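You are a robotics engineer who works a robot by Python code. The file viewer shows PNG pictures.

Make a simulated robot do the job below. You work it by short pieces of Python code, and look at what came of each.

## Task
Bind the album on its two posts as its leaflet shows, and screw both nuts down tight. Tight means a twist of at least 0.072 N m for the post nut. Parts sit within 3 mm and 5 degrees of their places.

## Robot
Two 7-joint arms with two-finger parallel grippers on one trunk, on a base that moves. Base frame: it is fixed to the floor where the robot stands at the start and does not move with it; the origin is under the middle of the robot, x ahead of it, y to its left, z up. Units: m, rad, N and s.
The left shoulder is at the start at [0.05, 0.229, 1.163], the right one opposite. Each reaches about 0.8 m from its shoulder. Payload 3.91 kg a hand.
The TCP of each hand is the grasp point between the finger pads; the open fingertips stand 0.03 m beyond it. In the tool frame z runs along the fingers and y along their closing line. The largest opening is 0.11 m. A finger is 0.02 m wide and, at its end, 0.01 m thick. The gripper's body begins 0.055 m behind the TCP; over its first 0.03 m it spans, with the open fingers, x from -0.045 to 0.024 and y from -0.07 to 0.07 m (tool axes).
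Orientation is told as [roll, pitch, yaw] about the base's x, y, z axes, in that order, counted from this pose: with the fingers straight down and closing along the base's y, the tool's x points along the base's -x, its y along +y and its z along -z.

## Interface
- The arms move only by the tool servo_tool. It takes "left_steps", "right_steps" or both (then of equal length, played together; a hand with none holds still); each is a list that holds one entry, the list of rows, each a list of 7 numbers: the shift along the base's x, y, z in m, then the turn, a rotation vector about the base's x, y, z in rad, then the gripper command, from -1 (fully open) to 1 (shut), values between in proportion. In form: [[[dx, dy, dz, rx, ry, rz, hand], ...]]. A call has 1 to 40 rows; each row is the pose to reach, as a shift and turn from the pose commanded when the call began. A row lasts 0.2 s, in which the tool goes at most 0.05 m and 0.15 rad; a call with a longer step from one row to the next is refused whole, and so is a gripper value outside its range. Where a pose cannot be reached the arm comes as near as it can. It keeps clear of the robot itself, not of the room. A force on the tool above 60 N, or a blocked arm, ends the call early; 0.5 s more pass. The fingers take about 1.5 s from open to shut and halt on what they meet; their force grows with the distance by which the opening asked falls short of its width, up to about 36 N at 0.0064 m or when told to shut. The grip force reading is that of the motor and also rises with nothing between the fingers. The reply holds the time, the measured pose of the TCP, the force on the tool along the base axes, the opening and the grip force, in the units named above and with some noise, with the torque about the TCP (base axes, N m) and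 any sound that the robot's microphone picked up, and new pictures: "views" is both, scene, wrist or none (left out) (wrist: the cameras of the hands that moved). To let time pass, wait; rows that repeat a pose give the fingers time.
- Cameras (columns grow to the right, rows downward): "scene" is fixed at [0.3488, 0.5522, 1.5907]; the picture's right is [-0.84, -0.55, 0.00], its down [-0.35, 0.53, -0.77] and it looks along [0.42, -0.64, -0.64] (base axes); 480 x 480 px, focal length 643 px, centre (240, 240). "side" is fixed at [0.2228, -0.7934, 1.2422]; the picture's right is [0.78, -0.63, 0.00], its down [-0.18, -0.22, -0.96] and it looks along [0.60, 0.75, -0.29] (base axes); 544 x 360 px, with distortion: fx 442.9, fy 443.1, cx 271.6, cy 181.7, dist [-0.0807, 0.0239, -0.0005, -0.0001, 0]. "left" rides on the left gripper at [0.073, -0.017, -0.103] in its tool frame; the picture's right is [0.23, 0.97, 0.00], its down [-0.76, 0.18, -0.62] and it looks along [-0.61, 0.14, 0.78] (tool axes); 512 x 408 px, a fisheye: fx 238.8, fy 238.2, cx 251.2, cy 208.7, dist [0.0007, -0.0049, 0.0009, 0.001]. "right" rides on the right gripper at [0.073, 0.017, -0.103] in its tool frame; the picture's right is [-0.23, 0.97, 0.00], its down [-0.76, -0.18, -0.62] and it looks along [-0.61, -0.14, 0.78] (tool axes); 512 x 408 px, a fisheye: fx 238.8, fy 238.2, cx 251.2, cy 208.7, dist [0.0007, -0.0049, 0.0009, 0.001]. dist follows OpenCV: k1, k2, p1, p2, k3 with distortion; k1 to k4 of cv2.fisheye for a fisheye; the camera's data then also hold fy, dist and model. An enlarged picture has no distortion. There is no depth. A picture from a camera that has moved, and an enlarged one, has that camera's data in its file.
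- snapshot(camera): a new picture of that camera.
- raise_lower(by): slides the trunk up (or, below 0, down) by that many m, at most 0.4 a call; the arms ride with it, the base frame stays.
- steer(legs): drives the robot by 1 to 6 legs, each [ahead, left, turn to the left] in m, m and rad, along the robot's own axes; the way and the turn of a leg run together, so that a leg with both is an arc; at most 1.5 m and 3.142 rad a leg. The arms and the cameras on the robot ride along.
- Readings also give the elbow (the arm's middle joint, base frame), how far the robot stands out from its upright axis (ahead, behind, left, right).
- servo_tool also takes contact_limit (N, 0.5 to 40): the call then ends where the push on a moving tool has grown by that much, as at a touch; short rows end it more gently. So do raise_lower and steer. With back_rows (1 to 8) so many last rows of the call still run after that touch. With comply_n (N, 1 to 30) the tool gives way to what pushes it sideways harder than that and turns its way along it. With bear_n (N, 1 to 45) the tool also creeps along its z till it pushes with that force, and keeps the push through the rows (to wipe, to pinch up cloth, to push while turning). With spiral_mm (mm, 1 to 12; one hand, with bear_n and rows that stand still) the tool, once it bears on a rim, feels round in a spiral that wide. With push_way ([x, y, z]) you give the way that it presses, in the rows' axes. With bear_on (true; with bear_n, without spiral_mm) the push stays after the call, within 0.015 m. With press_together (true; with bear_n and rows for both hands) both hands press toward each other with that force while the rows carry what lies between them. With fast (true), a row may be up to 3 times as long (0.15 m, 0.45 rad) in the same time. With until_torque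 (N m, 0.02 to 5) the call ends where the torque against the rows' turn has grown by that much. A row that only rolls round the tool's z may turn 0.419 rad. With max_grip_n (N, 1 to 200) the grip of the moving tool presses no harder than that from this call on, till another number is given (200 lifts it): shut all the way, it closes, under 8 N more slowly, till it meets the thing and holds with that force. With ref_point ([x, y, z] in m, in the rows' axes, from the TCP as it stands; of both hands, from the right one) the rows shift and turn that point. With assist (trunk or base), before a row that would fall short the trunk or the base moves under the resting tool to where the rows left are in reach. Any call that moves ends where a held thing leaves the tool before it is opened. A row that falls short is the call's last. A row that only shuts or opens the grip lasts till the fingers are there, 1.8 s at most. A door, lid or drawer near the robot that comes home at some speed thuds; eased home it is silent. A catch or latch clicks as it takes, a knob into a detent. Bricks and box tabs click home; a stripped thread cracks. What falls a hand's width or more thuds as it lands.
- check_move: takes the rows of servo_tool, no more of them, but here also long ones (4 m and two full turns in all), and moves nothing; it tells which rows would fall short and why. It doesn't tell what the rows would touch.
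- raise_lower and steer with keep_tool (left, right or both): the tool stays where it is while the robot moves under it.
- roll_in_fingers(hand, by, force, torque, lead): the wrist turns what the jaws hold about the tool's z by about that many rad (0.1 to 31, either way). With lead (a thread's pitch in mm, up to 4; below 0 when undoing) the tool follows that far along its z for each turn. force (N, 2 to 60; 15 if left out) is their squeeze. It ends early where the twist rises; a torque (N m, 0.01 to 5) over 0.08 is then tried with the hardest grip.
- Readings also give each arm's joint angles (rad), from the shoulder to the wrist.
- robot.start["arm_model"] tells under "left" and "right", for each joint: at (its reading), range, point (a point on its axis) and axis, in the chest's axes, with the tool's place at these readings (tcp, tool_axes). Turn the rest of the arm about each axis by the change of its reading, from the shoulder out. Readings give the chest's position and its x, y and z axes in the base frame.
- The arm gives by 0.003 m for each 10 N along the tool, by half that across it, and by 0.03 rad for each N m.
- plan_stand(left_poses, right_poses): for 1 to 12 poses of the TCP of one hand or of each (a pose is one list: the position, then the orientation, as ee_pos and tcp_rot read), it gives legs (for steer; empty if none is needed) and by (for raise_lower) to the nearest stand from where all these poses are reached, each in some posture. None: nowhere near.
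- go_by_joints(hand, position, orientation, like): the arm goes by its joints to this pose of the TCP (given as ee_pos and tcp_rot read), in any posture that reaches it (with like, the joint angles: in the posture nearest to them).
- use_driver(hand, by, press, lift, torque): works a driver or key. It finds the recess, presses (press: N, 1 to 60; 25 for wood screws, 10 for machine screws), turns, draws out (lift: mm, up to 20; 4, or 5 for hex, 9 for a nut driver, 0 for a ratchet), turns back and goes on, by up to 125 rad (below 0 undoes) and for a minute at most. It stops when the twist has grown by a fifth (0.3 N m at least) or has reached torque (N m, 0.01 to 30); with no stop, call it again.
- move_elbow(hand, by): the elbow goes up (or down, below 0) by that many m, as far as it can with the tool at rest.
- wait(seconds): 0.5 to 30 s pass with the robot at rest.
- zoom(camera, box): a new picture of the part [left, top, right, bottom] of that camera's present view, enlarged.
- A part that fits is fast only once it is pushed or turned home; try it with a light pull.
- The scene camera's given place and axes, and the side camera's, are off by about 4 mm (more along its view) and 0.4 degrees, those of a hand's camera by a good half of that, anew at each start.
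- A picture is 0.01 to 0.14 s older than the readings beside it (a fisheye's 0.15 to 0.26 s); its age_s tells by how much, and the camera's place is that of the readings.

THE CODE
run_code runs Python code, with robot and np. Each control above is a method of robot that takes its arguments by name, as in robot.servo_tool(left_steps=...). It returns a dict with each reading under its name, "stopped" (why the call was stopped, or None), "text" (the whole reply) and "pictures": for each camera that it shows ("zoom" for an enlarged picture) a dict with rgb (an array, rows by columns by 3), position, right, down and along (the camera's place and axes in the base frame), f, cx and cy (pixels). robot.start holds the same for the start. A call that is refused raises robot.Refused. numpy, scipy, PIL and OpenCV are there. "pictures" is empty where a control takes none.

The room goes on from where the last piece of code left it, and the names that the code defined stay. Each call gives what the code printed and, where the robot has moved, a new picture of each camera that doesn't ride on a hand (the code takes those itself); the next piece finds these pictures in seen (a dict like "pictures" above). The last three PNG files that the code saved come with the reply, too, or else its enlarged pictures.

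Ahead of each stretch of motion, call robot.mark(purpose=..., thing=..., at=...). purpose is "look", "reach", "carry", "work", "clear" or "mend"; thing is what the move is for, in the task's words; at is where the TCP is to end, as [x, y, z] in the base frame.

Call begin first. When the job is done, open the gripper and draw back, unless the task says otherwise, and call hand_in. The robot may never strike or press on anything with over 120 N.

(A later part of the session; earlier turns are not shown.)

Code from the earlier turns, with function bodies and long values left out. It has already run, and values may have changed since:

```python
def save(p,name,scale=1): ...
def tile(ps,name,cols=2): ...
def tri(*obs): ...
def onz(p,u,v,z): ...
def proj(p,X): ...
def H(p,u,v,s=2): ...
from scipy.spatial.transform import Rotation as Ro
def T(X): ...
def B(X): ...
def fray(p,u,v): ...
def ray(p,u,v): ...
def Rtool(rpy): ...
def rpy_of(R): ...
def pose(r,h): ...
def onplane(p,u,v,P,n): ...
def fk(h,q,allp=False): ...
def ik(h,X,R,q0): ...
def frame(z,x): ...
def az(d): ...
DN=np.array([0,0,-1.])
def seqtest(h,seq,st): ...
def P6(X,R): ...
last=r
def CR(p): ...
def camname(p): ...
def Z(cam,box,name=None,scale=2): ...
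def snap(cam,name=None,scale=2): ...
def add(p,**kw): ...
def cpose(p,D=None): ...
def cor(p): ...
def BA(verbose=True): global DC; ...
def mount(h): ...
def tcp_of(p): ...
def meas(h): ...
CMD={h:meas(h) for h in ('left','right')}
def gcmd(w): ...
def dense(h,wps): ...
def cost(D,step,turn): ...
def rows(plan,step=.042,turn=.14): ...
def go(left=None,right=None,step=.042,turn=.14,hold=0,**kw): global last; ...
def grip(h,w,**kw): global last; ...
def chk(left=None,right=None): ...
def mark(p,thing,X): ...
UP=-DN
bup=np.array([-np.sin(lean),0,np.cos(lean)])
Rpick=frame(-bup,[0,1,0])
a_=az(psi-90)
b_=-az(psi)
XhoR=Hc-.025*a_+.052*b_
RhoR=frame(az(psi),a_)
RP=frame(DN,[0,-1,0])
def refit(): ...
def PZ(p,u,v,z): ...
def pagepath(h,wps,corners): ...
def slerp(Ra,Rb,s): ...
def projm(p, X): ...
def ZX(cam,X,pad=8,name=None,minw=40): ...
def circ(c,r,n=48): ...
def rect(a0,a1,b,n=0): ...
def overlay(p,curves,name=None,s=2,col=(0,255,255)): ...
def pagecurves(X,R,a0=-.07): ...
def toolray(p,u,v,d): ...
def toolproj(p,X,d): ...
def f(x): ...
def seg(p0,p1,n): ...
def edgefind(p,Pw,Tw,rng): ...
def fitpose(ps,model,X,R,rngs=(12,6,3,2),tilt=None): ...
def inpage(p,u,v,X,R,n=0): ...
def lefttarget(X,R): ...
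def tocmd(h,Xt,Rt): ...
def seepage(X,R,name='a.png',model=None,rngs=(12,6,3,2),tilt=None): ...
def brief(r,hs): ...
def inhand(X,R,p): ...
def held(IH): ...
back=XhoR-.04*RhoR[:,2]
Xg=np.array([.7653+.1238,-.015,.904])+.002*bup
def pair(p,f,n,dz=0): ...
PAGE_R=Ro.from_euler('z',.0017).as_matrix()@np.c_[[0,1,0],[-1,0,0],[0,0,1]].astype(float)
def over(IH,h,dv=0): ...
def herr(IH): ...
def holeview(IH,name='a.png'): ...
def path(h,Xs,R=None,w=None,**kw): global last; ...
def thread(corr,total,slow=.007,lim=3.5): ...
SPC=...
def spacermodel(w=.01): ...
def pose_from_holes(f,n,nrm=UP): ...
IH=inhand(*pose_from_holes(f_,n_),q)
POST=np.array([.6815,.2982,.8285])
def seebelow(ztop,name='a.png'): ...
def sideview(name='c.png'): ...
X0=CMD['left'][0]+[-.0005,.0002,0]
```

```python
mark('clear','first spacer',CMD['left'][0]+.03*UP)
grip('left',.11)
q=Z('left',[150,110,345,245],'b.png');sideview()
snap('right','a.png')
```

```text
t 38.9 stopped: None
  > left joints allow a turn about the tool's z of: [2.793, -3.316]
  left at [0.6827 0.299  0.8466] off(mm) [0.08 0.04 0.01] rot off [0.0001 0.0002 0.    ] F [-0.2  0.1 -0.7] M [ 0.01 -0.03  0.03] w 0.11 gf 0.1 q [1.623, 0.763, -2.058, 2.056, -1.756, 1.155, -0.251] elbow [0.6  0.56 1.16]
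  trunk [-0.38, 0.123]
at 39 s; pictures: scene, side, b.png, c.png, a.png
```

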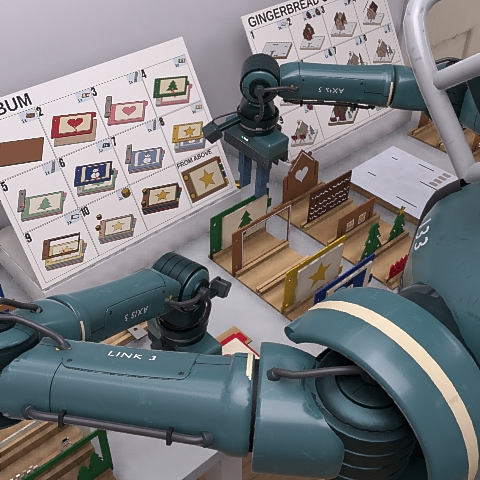

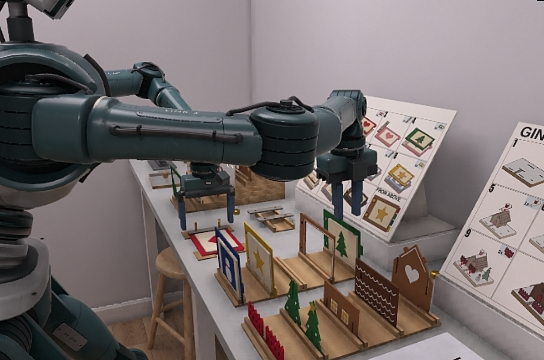

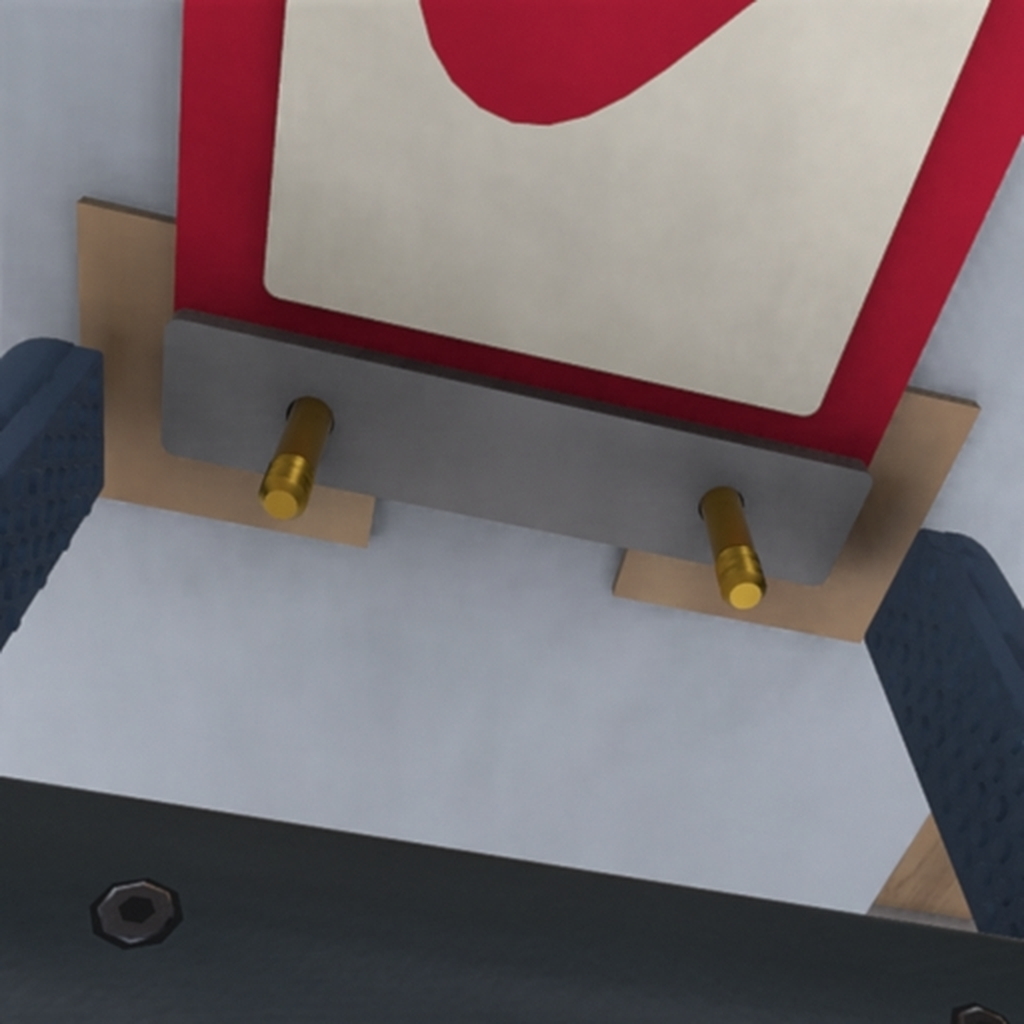

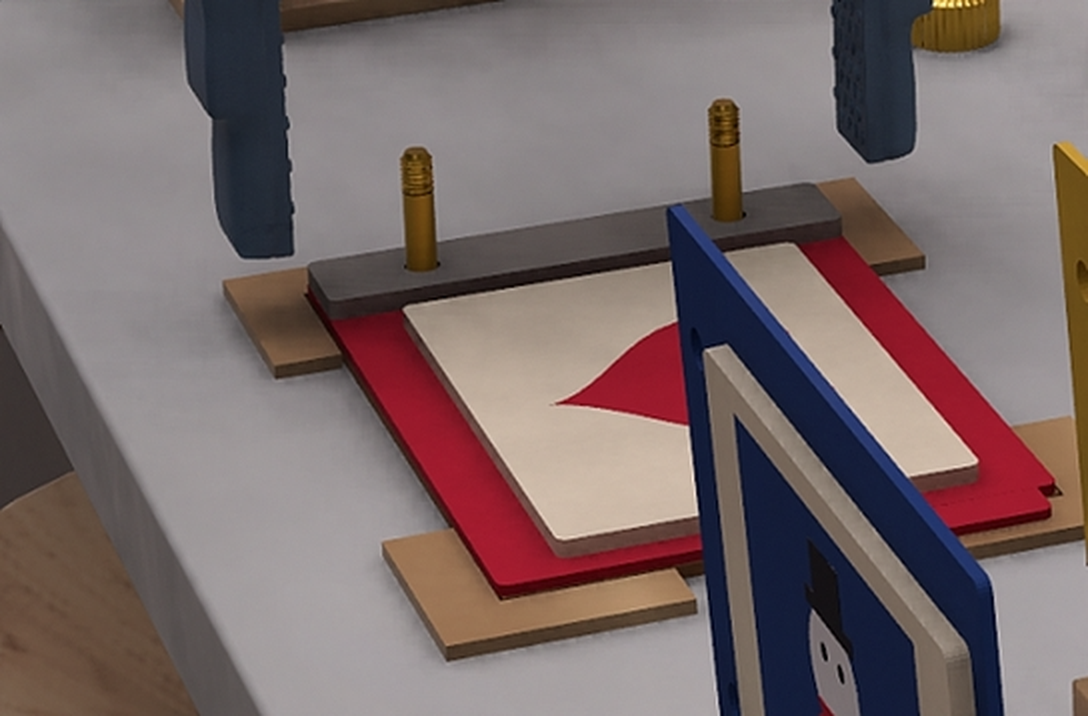

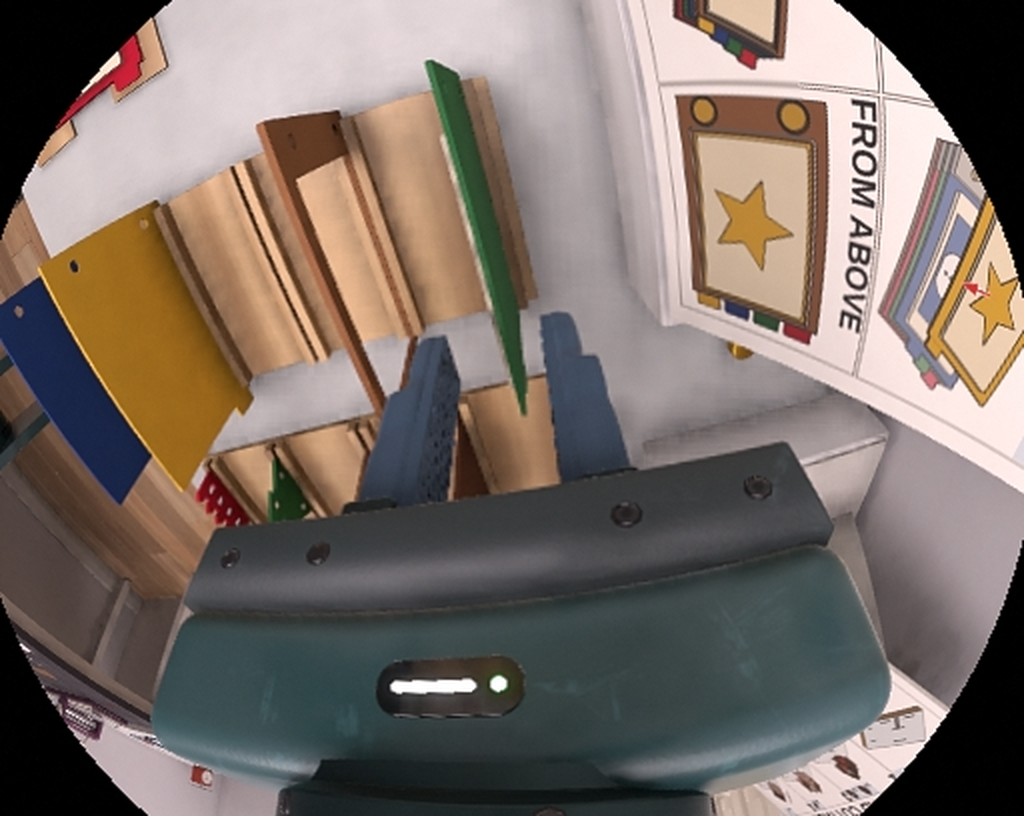

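```python
pf,pn=pair(q,(280,504),(745,595));print(pf,pn)
JIG={k:PZ(q,u,v,pf[2]-.0296)-(pf+pn)/2 for k,(u,v) in dict(FR=(78,203),NR=(979,406),FL=(367,547),NL=(613,594),NLL=(861,641)).items()};print(JIG)
POST=np.array([.6822,.2985,.8283])
Xg=Xg+[-.0007,0,0]
mark('reach','green tree page',Xg)
go(right=[(Xg,Rpick,.03)],step=.015)
grip('right',0,max_grip_n=25)
def box(x0,x1,y0,y1,z0,z1,n=4): return np.array(np.meshgrid(np.linspace(x0,x1,n),np.linspace(y0,y1,n),np.linspace(z0,z1,n))).reshape(3,-1).T
def handcloud(h,w):
    cy=-.017 if h=='left' else .017
    return np.vstack([box(-.01,.01,s*w/2,s*(w/2+.015),-.055,.03) for s in(-1,1)]+[box(-.024,.024,-.053,.053,-.11,-.055,6),box(-.045,-.02,-.022,.022,-.11,-.07),box(.055,.105,cy-.02,cy+.02,-.14,-.09),box(-.045,.045,-.045,.045,-.235,-.11,6)])
def clearance(left,right,step,turn=.14,page=True):
    rw=rows(dict(left=left,right=right),step,turn);out=[]
    for a,b in zip(rw['left_steps'][0],rw['right_steps'][0]):
        C=[]
        for h,d in(('left',a),('right',b)):
            c=handcloud(h,.11 if h=='left' else .005)
            if h=='right' and page: c=np.vstack([c,box(-.053,.095,-.003,.003,0,.102,9)])
            R=Ro.from_rotvec(T(d[3:6])).as_matrix()@CMD[h][1];C.append(CMD[h][0]+T(d[:3])+c@R.T)
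        out.append(np.linalg.norm(C[0][:,None]-C[1][None],axis=2).min())
    return np.round(out,3)
RhoL=frame(DN,-a_);PREL=np.array([.7222,.1272,1.058])
def present_paths(Xp,Rp):
    top=Xp-.128*Rp[:,2]
    right=[(Xp-.04*Rp[:,2],Rp),(top,Rp),((top+XhoR)/2+.006*UP,slerp(Rp,RhoR,.5)),(XhoR,RhoR)]
    L=CMD['left']
    left=[(L[0]+.03*UP,L[1],.11),([.695,.29,1.0],slerp(L[1],RhoL,.45)),([.71,.23,1.082],slerp(L[1],RhoL,.85)),(PREL,RhoL)]
    return left,right
l_,r_=present_paths(Xg,Rpick);print(clearance(l_,r_,.03))
```

```text
[0.7124 0.2987 0.8281] [0.6524 0.2984 0.8281]
{'FR': array([ 0.0627, -0.02  , -0.0296]), 'NR': array([-0.0627, -0.0208, -0.0296]), 'FL': array([ 0.0197,  0.0226, -0.0296]), 'NL': array([-0.0203,  0.0224, -0.0296]), 'NLL': array([-0.0632,  0.0221, -0.0296])}
t 40.2 stopped: None
  > right joints allow a turn about the tool's z of: [3.84, -2.094]
  right at [ 0.8895 -0.0145  0.9068] off(mm) [1.25 0.46 0.8 ] rot off [ 0.0002 -0.0029  0.003 ] F [ 0.4  0.4 -0.3] M [ 0.01 -0.02  0.01] w 0.03 gf 0.2 q [1.396, 0.424, -1.48, 1.204, -1.77, 1.487, -0.791] elbow [ 0.65 -0.21  1.11]
  trunk [-0.38, 0.123]
t 41.3 stopped: None
  > right joints allow a turn about the tool's z of: [3.84, -2.094]
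  right at [ 0.8866 -0.0136  0.9059] off(mm) [-1.63  1.43 -0.14] rot off [0.0003 0.0025 0.0018] F [-1.   0.6  0.1] M [-0.02  0.13  0.  ] w 0.0046 gf 27.4 q [1.396, 0.424, -1.48, 1.203, -1.768, 1.489, -0.792] elbow [ 0.65 -0.21  1.11]
  trunk [-0.38, 0.123]
[0.191 0.19  0.191 0.195 0.198 0.198 0.18  0.158 0.137 0.118 0.099 0.083
 0.067 0.055 0.041 0.028 0.016 0.009 0.006 0.007]
at 41 s; pictures: scene, side
```

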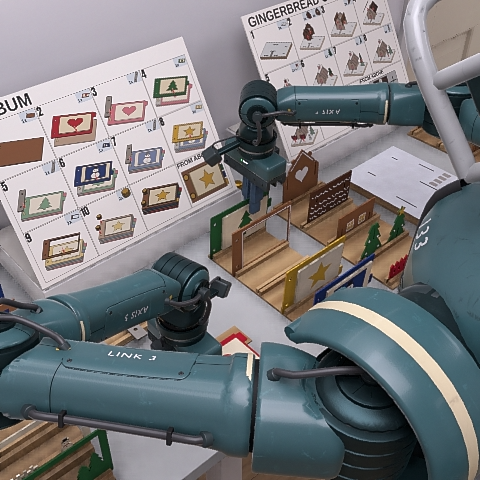

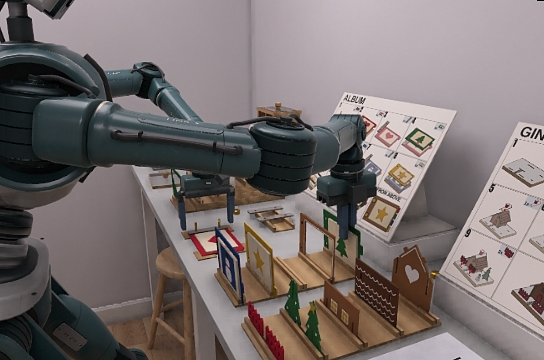

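```python
PREL=np.array([.7222,.1272,1.066])
def present_paths(Xp,Rp):
    top=Xp-.128*Rp[:,2]
    right=[(Xp-.04*Rp[:,2],Rp),(top,Rp),((top+XhoR)/2+.006*UP,slerp(Rp,RhoR,.5)),(XhoR,RhoR)]
    L=CMD['left']
    left=[(L[0]+.03*UP,L[1],.11),([.695,.29,1.0],slerp(L[1],RhoL,.45)),([.71,.22,1.09],slerp(L[1],RhoL,.85)),(PREL,RhoL)]
    return left,right
l_,r_=present_paths(Xg,Rpick);print(clearance(l_,r_,.03))
mark('carry','green tree page',XhoR)
go(left=l_,right=r_,step=.03)
HX=np.array([.6926,.1185,1.0146]);HR=np.c_[a_,-b_,UP]
X1,R1_,p=seepage(HX,HR,rngs=(16,10,6,3,2))
```

```text
[0.191 0.19  0.191 0.195 0.198 0.198 0.18  0.158 0.137 0.117 0.099 0.083
 0.068 0.058 0.048 0.036 0.025 0.017 0.014 0.014]
t 45.8 stopped: None
  > left joints allow a turn about the tool's z of: [1.571, -5.061]
  > right joints allow a turn about the tool's z of: [3.84, -3.491]
  left at [0.7218 0.1259 1.0666] off(mm) [-0.43 -1.3   0.57] rot off [ 0.0034 -0.0023 -0.0014] F [-0.3  0.  -0.4] M [ 0.    0.   -0.01] w 0.11 gf 0.1 q [1.923, 0.258, -1.67, 1.669, -1.236, 1.536, -1.494] elbow [0.65 0.42 1.26]
  right at [0.6787 0.0646 1.0214] off(mm) [-0.66  1.29  1.41] rot off [-0.007  -0.0006 -0.0004] F [0.4 0.1 0.6] M [-0.01 -0.04  0.04] w 0.0046 gf 21.6 q [0.74, 0.878, -0.96, 1.883, -0.548, 1.005, 0.089] elbow [ 0.51 -0.33  1.01]
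  trunk [-0.38, 0.123]
fit pts 123 inliers 116
page [0.6925 0.1186 1.0154] TCP in page mm [30.0681 -1.7186 51.2099] rot [ 0.0244 -0.0058 -0.0044]
at 46 s; pictures: scene, side, a.png
```

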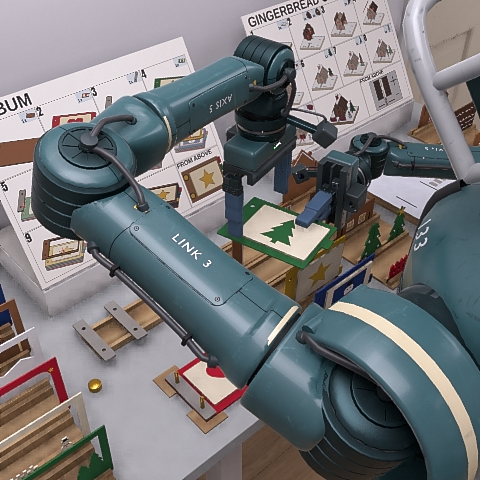

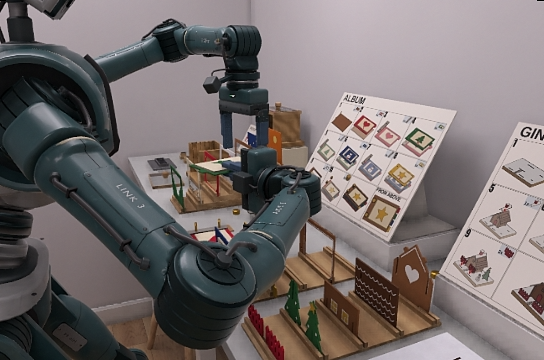

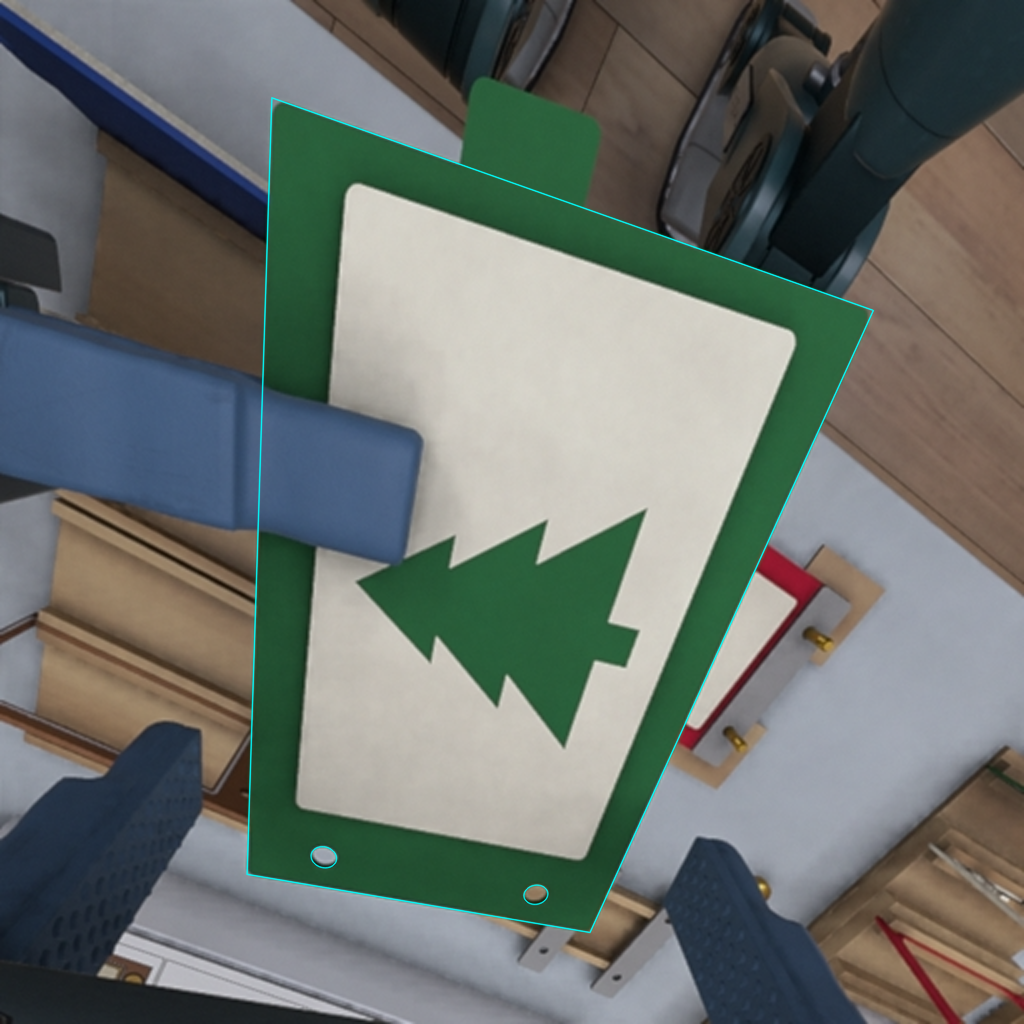

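```python
GN=.0245
def take(thing,model=None):
    global X1,R1_,IH
    Xt,Rt=tocmd('left',*lefttarget(X1,R1_))
    mark('reach',thing,Xt)
    go(left=[(Xt+.012*R1_[:,2],Rt),(Xt,Rt)],step=.008)
    X1,R1_,p=seepage(X1,R1_,model=model)
    d=R1_.T@(tcp_of(p)[0]-X1)
    if abs(d[1])<.002 and abs(d[2]-GN)<.0016:
        grip('left',0,max_grip_n=22)
        X1,R1_,p=seepage(X1,R1_,model=model);IH=inhand(X1,R1_,p);return True
    print('not closed');return False
take('green tree page')
```

```text
t 47.0 stopped: None
  > left joints allow a turn about the tool's z of: [1.571, -5.061]
  left at [0.7207 0.129  1.0406] off(mm) [-1.09  0.77  1.31] rot off [ 0.0071 -0.0007 -0.007 ] F [-0.9 -0.5  0.6] M [-0.01  0.01 -0.02] w 0.11 gf 0.1 q [1.874, 0.279, -1.693, 1.709, -1.285, 1.478, -1.484] elbow [0.65 0.43 1.25]
  trunk [-0.38, 0.123]
fit pts 122 inliers 115
page [0.6911 0.1207 1.013 ] TCP in page mm [30.5744 -0.3199 27.7236] rot [ 0.0034 -0.0006 -0.0075]
not closed
at 47 s; pictures: scene, side, a.png
```

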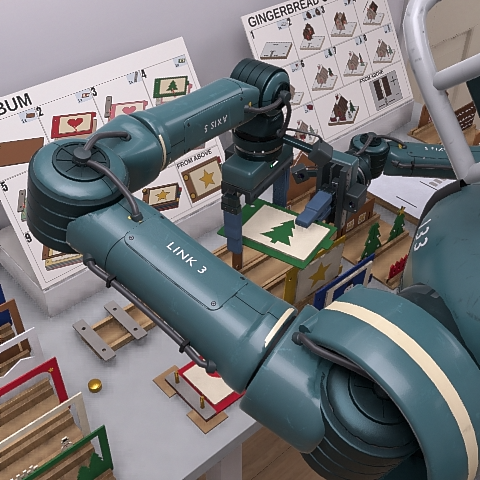

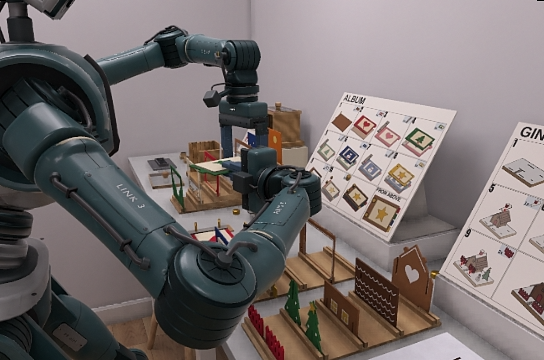

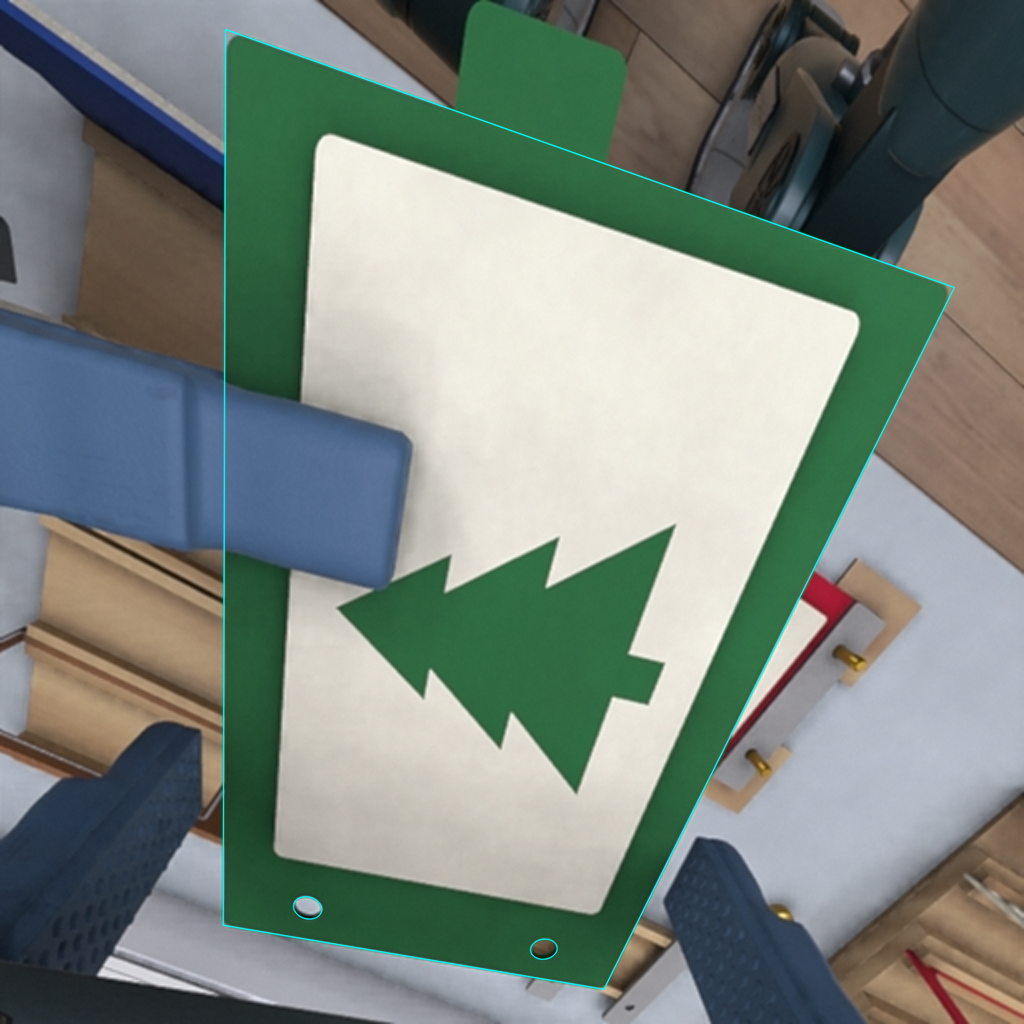

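```python
GN=.0228
def closeon(model=None):
    global X1,R1_,IH
    for i in range(3):
        X1,R1_,p=seepage(X1,R1_,model=model)
        d=R1_.T@(tcp_of(p)[0]-X1)
        if abs(d[1])<.002 and .020<d[2]<.0252:
            grip('left',0,max_grip_n=22)
            X1,R1_,p=seepage(X1,R1_,model=model);IH=inhand(X1,R1_,p);return True
        if i==2 or abs(d[1])>.006 or abs(d[2]-GN)>.008: break
        go(left=[(CMD['left'][0]-R1_@[0,d[1],d[2]-GN],None,.107)])
    print('not closed');return False
def take(thing,model=None):
    Xt,Rt=tocmd('left',*lefttarget(X1,R1_))
    mark('reach',thing,Xt)
    go(left=[(Xt+.012*R1_[:,2],Rt),(Xt,Rt)],step=.008)
    return closeon(model)
closeon()
```

```text
fit pts 122 inliers 117
page [0.6911 0.1207 1.013 ] TCP in page mm [30.5703 -0.3494 27.737 ] rot [ 0.0039 -0.0008 -0.0075]
t 47.8 stopped: None
  > left joints allow a turn about the tool's z of: [1.571, -5.061]
  left at [0.7216 0.1283 1.0359] off(mm) [-0.09 -0.22  1.6 ] rot off [ 0.0065 -0.0018 -0.0069] F [-0.3 -0.6 -0.5] M [0.03 0.02 0.02] w 0.1068 gf 0.1 q [1.868, 0.279, -1.698, 1.71, -1.293, 1.471, -1.482] elbow [0.65 0.42 1.24]
  trunk [-0.38, 0.123]
fit pts 124 inliers 117
page [0.6922 0.1202 1.0157] TCP in page mm [30.4441 -0.4798 20.2867] rot [ 0.0061 -0.0014 -0.008 ]
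t 48.7 stopped: None
  > left joints allow a turn about the tool's z of: [1.571, -5.061]
  left at [0.7216 0.1283 1.0358] off(mm) [-0.1  -0.23  1.49] rot off [ 0.0066 -0.0016 -0.0071] F [-1.2  0.7  0.1] M [ 0.01 -0.01  0.02] w 0.0994 gf 21.0 q [1.868, 0.279, -1.698, 1.71, -1.293, 1.471, -1.482] elbow [0.65 0.42 1.24]
  trunk [-0.38, 0.123]
fit pts 126 inliers 119
page [0.6921 0.12   1.0159] TCP in page mm [30.6022 -0.1264 19.9077] rot [ 0.      0.0013 -0.0067]
at 49 s; pictures: scene, side, a.png
```

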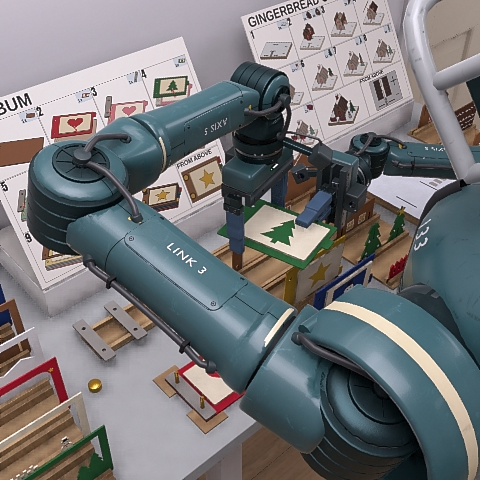

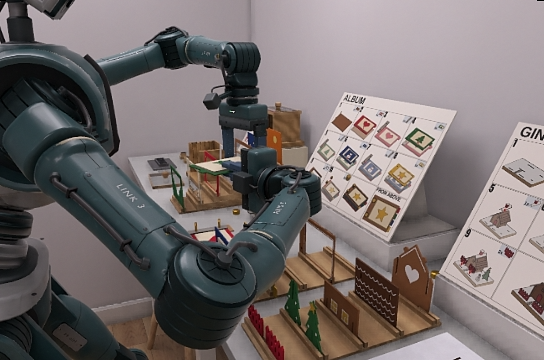

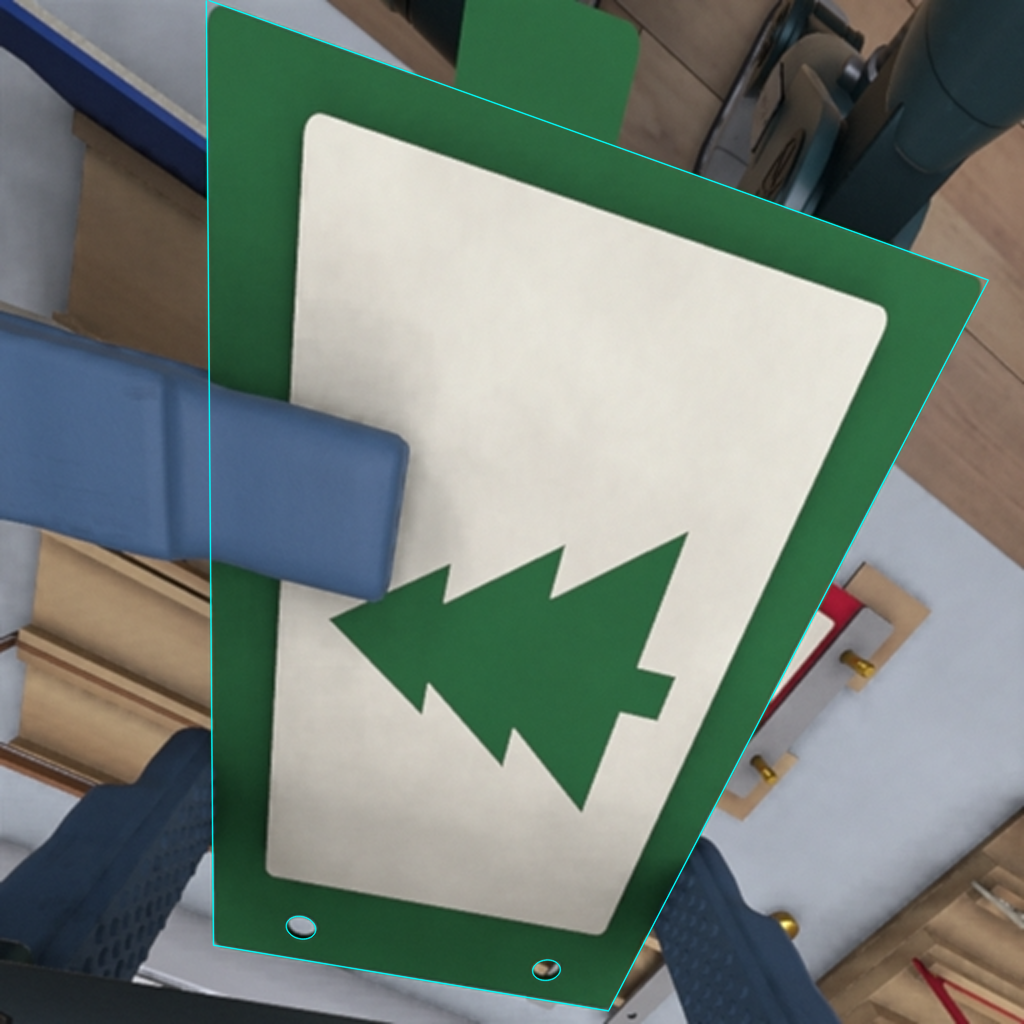

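```python
def clearance2(left,right,step):
    rw=rows(dict(left=left,right=right),step,.14);out=[]
    for a,b in zip(rw['left_steps'][0],rw['right_steps'][0]):
        C=[]
        for h,d in(('left',a),('right',b)):
            c=handcloud(h,.1 if h=='left' else .03)
            if h=='left': c=np.vstack([c,box(-.04,.11,-.05,.05,.02,.025,9)])
            R=Ro.from_rotvec(T(d[3:6])).as_matrix()@CMD[h][1];C.append(CMD[h][0]+T(d[:3])+c@R.T)
        out.append(np.linalg.norm(C[0][:,None]-C[1][None],axis=2).min())
    return np.round(out,3)
def deliver(thing,Xn,Rn,h=.0045,model=None,rpath=None):
    global X1,R1_,IH
    mark('clear',thing,back)
    grip('right',.024)
    go(right=[(back,RhoR,.03)],step=.025)
    Xt,Rt=over(IH,h,-.0005);L=CMD['left']
    left=[([.70,.21,.985],slerp(L[1],Rt,.6)),(Xt+[0,-.004,.03],Rt),(Xt+.008*UP,Rt)]
    right=rpath or [((back+Xn)/2*[1,1,0]+[0,-.01,1.01],slerp(RhoR,Rn,.55)),(Xn-.045*Rn[:,2],Rn)]
    c=clearance2(left,right,.03);print(c);assert c.min()>.008
    mark('carry',thing,Xt-.012*UP)
    rw=rows(dict(left=left,right=right),.03,.14)
    for dz in (.005,.008):     # ease in over the posts
        e=list(rw['left_steps'][0][-1]);e[2]=float(Xt[2]+.008-dz-L[0][2]);rw['left_steps'][0].append(e);rw['right_steps'][0].append(rw['right_steps'][0][-1])
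    r=robot.servo_tool(**rw);CMD['left']=(Xt,Rt);CMD['right']=(np.array(right[-1][0]),right[-1][1]);brief(r,['left','right'])
    X1,R1_,p=seepage(*held(IH),name='b.png',model=model,rngs=(5,3,2));IH=inhand(X1,R1_,p)
    herr(IH);holeview(IH)
Xb=np.array([.6406,-.015,.904])+.002*bup
deliver('green tree page',Xb,Rpick)
```

```text
t 49.5 stopped: None
  > right joints allow a turn about the tool's z of: [3.84, -3.491]
  right at [0.679  0.0641 1.0205] off(mm) [-0.34  0.82  0.48] rot off [-0.0094 -0.001   0.0007] F [-0.3 -0.1  0.8] M [-0.04  0.02  0.01] w 0.0236 gf 0.1 q [0.742, 0.878, -0.962, 1.883, -0.548, 1.007, 0.091] elbow [ 0.51 -0.33  1.01]
  trunk [-0.38, 0.123]
t 50.3 stopped: None
  > right joints allow a turn about the tool's z of: [3.84, -3.491]
  right at [0.6895 0.0255 1.021 ] off(mm) [-0.21  0.88  0.96] rot off [-0.0025 -0.0069 -0.0009] F [0.1 0.  0.3] M [ 0.01  0.04 -0.03] w 0.0298 gf 0.1 q [0.717, 0.939, -0.911, 1.824, -0.49, 1.117, 0.038] elbow [ 0.5  -0.34  1.02]
  trunk [-0.38, 0.123]
[0.018 0.025 0.028 0.031 0.036 0.046 0.059 0.074 0.09  0.082 0.073 0.077
 0.083 0.085 0.086 0.086]
t 54.4 stopped: None
  > left joints allow a turn about the tool's z of: [2.793, -3.142]
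  > right joints allow a turn about the tool's z of: [3.142, -2.967]
  left at [0.6814 0.2685 0.8522] off(mm) [-0.96 -0.12 -0.53] rot off [ 0.0006  0.0077 -0.0059] F [-0.1 -0.1 -0.5] M [ 0.    0.02 -0.02] w 0.0993 gf 21.1 q [1.674, 0.644, -2.098, 2.035, -1.703, 1.121, -0.185] elbow [0.62 0.53 1.18]
  right at [ 0.6368 -0.014   0.9524] off(mm) [-0.92  1.04  1.46] rot off [ 0.002  -0.002   0.0043] F [-0.1  0.1  0.2] M [0.01 0.   0.  ] w 0.0298 gf 0.1 q [1.255, 0.792, -1.312, 2.327, -1.777, 1.735, -0.087] elbow [ 0.58 -0.31  1.09]
  trunk [-0.38, 0.123]
fit pts 134 inliers 126
page [0.681  0.2379 0.8322] TCP in page mm [30.5652 -0.1572 19.9344] rot [ 0.0013  0.0016 -0.0061]
holes minus post tops mm [-0.93 -0.77  3.77] [-0.93 -0.37  4.16] normal [ 0.0065 -0.0009  1.    ]
at 54 s; pictures: scene, side, b.png, a.png
```

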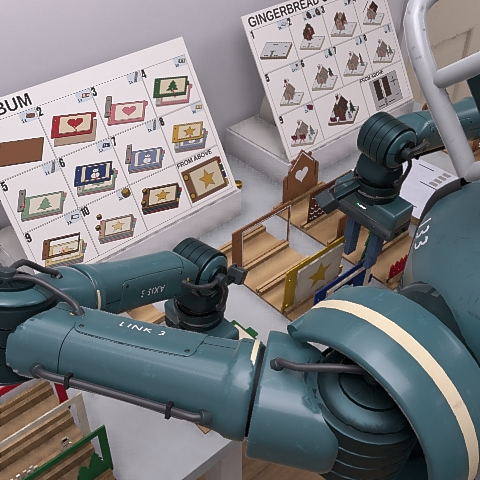

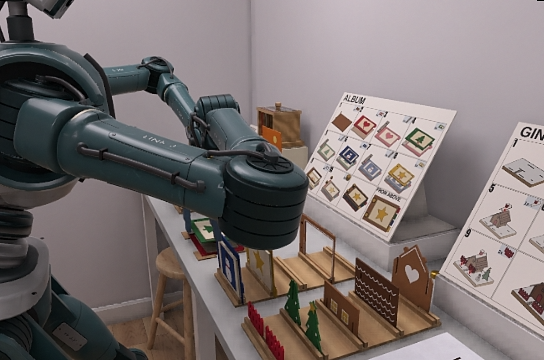

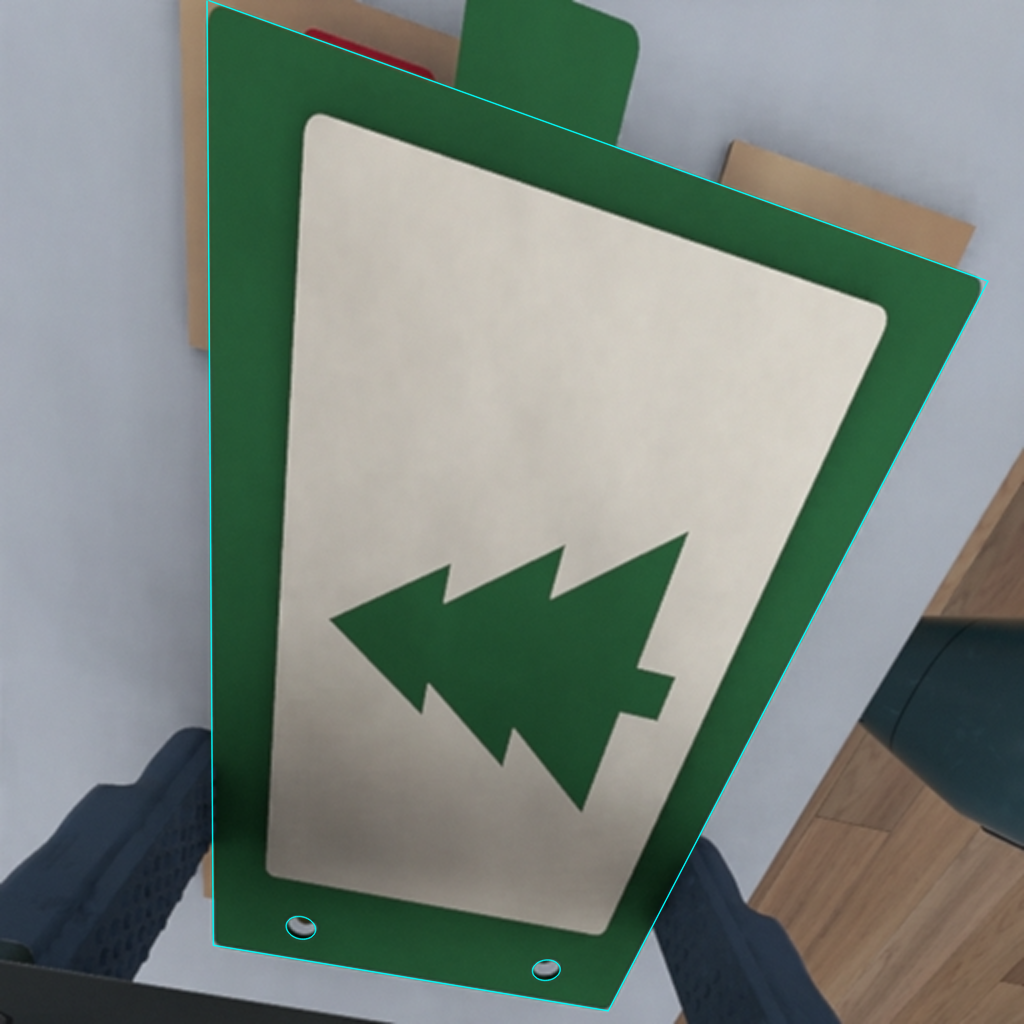

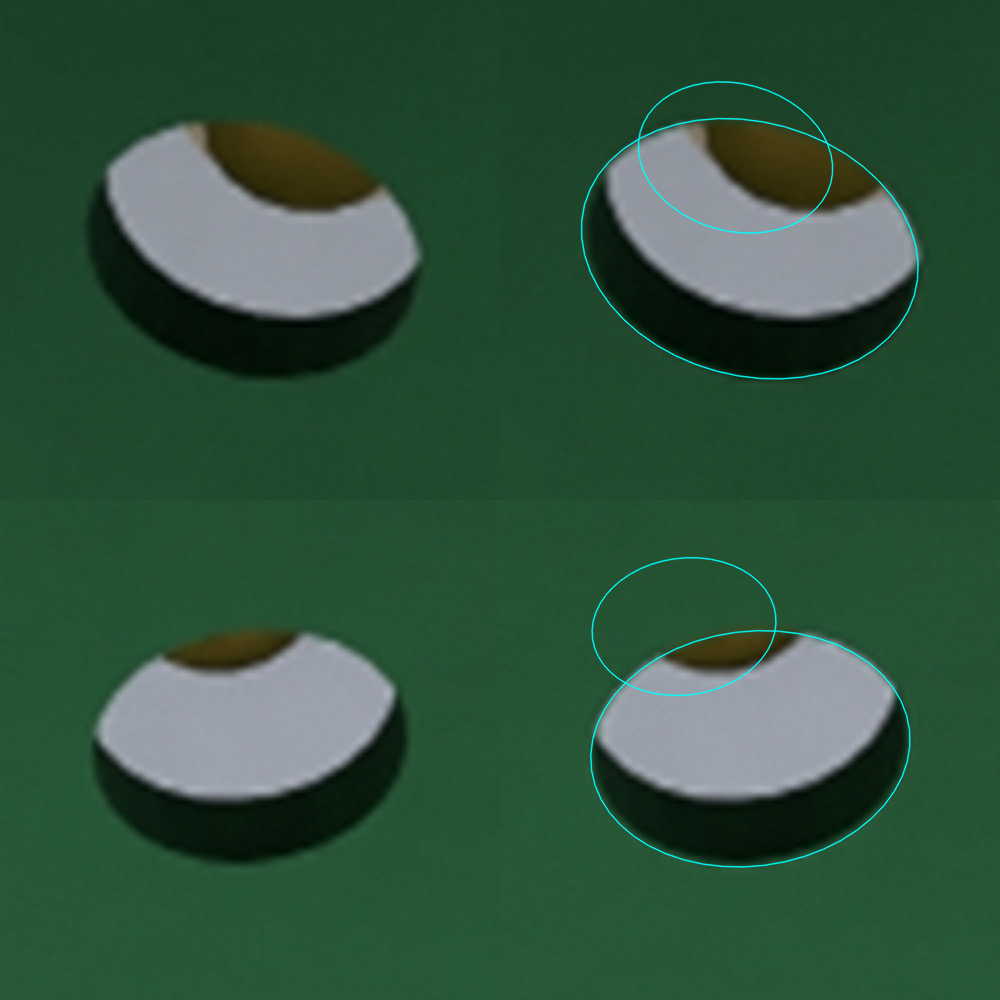

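```python
def thread(corr,total,lim=6):
    X0=CMD['left'][0]+np.r_[corr,0]
    zs=[.0003,.001]+list(np.linspace(.001,total,int(np.ceil((total-.001)/.0016))+1)[1:])
    return path('left',[X0-z*UP for z in zs],contact_limit=lim)
thread([0,-.0001],.018)
herr(IH);q=Z('left',[150,110,345,245],'b.png')
```

```text
t 57.4 stopped: None
  > left joints allow a turn about the tool's z of: [2.793, -3.142]
  left at [0.6836 0.2674 0.8367] off(mm) [ 1.21 -1.15  2.04] rot off [ 0.0006  0.0058 -0.0048] F [-0.8 -0.8 -0.2] M [0.   0.02 0.  ] w 0.0993 gf 20.5 q [1.635, 0.632, -2.112, 2.009, -1.742, 1.096, -0.18] elbow [0.62 0.53 1.17]
  trunk [-0.38, 0.123]
holes minus post tops mm [  1.25  -1.86 -11.6 ] [  1.25  -1.53 -11.32] normal [ 0.0046 -0.0009  1.    ]
at 57 s; pictures: scene, side, b.png
```

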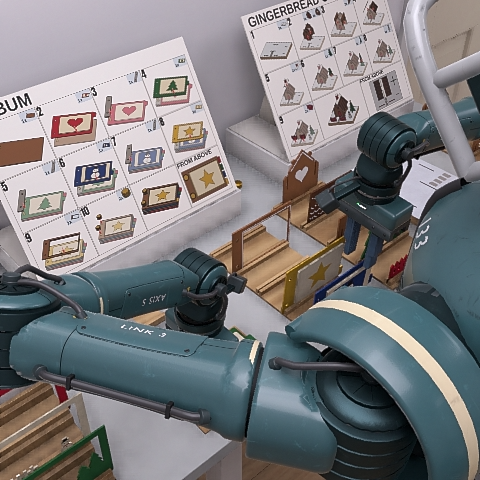

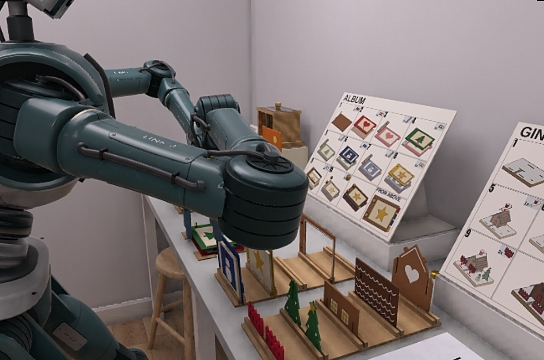

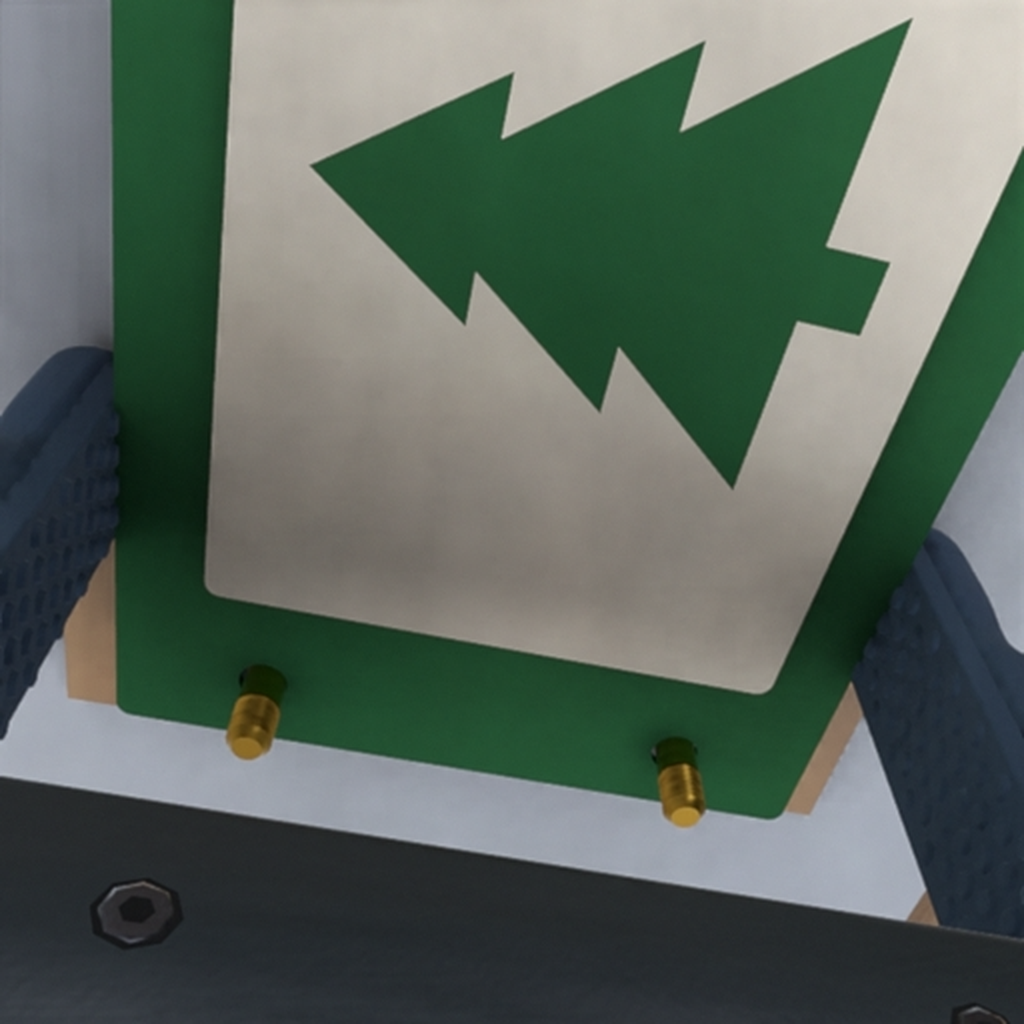

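```python
def release_to_spacer(thing,ztop,k,name):
    global X1,R1_
    X1,R1_=held(IH)
    mark('clear',thing,CMD['left'][0]+.04*UP)
    grip('left',.11)
    X1,R1_,p=seepage(X1*[1,1,0]+[0,0,ztop],PAGE_R,name='b.png')
    assert abs(X1[2]-ztop)<.002
    mark('reach',name,SPC[k]+.024*UP)
    L=CMD['left'][0]
    go(left=[(L+.02*UP,None),([L[0]+.04,L[1],.882],RP),(SPC[k]+[-.04,-.003,.06],RP),(SPC[k]+.04*UP,RP)],step=.03)
    q=ZX('left',pagecurves(SPC[k]-[0,.06,0],PAGE_R,.05)[0],name='a.png');return q
q=release_to_spacer('green tree page',.8062,2,'second spacer')
```

```text
t 58.0 stopped: None
  > left joints allow a turn about the tool's z of: [2.793, -3.142]
  left at [0.6836 0.2674 0.8366] off(mm) [ 1.21 -1.15  1.94] rot off [ 0.0006  0.0058 -0.0048] F [ 0.4  0.1 -0.4] M [ 0.   -0.04  0.02] w 0.1099 gf 0.2 q [1.635, 0.632, -2.112, 2.009, -1.742, 1.096, -0.18] elbow [0.62 0.53 1.17]
  trunk [-0.38, 0.123]
fit pts 134 inliers 127
page [0.6831 0.2369 0.8084] TCP in page mm [30.6075 -0.3799 28.126 ] rot [ 0.0062  0.0043 -0.0058]
Traceback (most recent call last):
  File "code45", line 12, in <module>
    q=release_to_spacer('green tree page',.8062,2,'second spacer')
  File "code45", line 7, in release_to_spacer
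    assert abs(X1[2]-ztop)<.002
           ^^^^^^^^^^^^^^^^^^^^
AssertionError
at 58 s; pictures: scene, side, b.png
```

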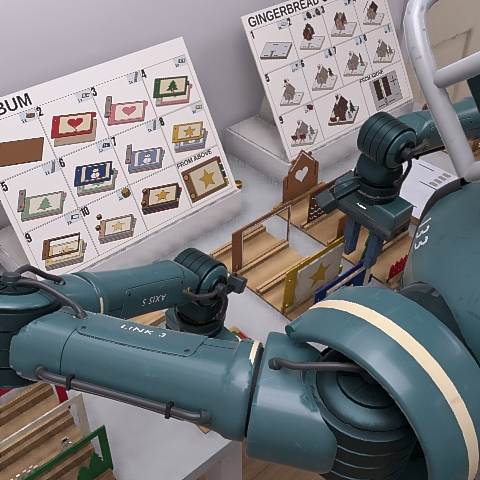

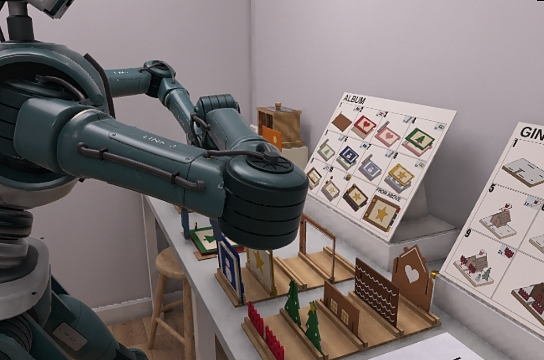

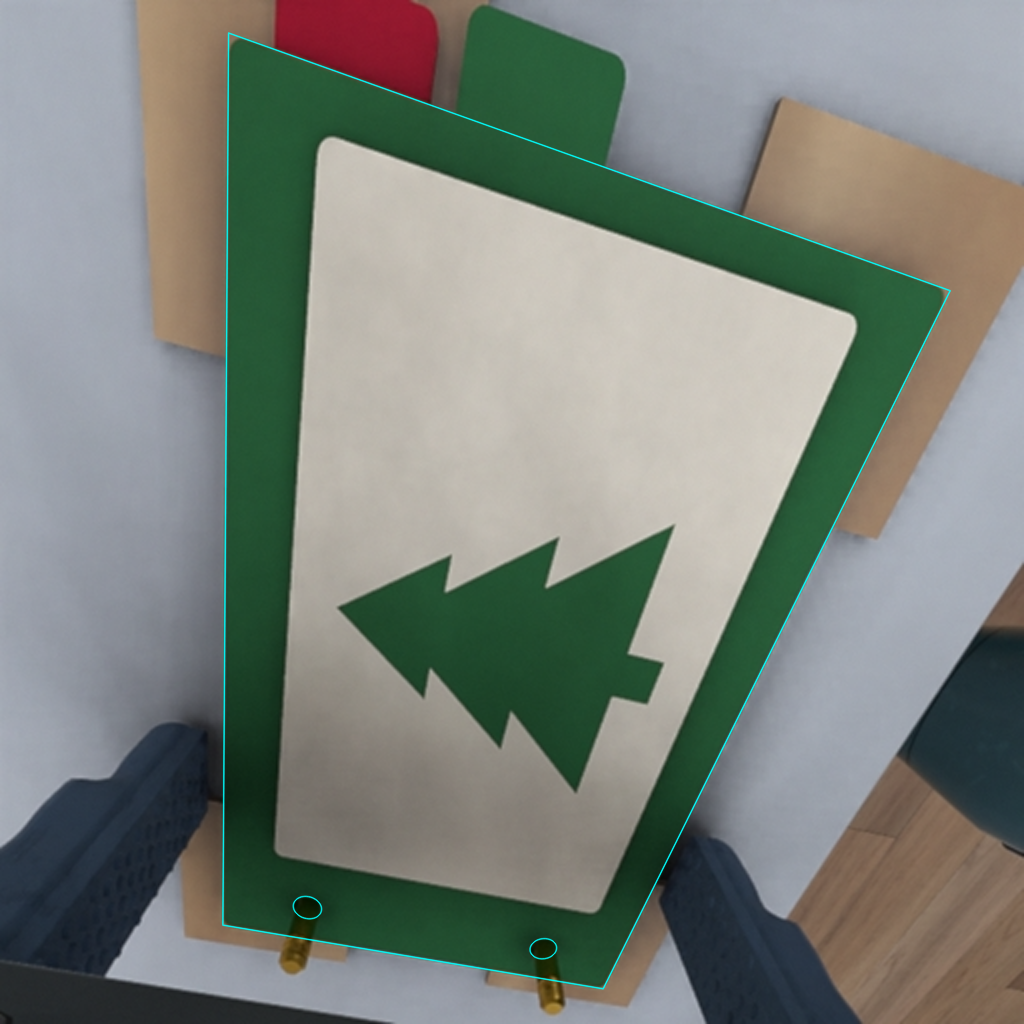

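```python
q=Z('left',[170,170,310,250],'a.png');sideview();print(R1_)
snap('right','b.png')
```

```text
[[ 0.0041 -1.     -0.0004]
 [ 1.      0.0041 -0.0036]
 [ 0.0036 -0.0003  1.    ]]
at 58 s; pictures: a.png, c.png, b.png
```

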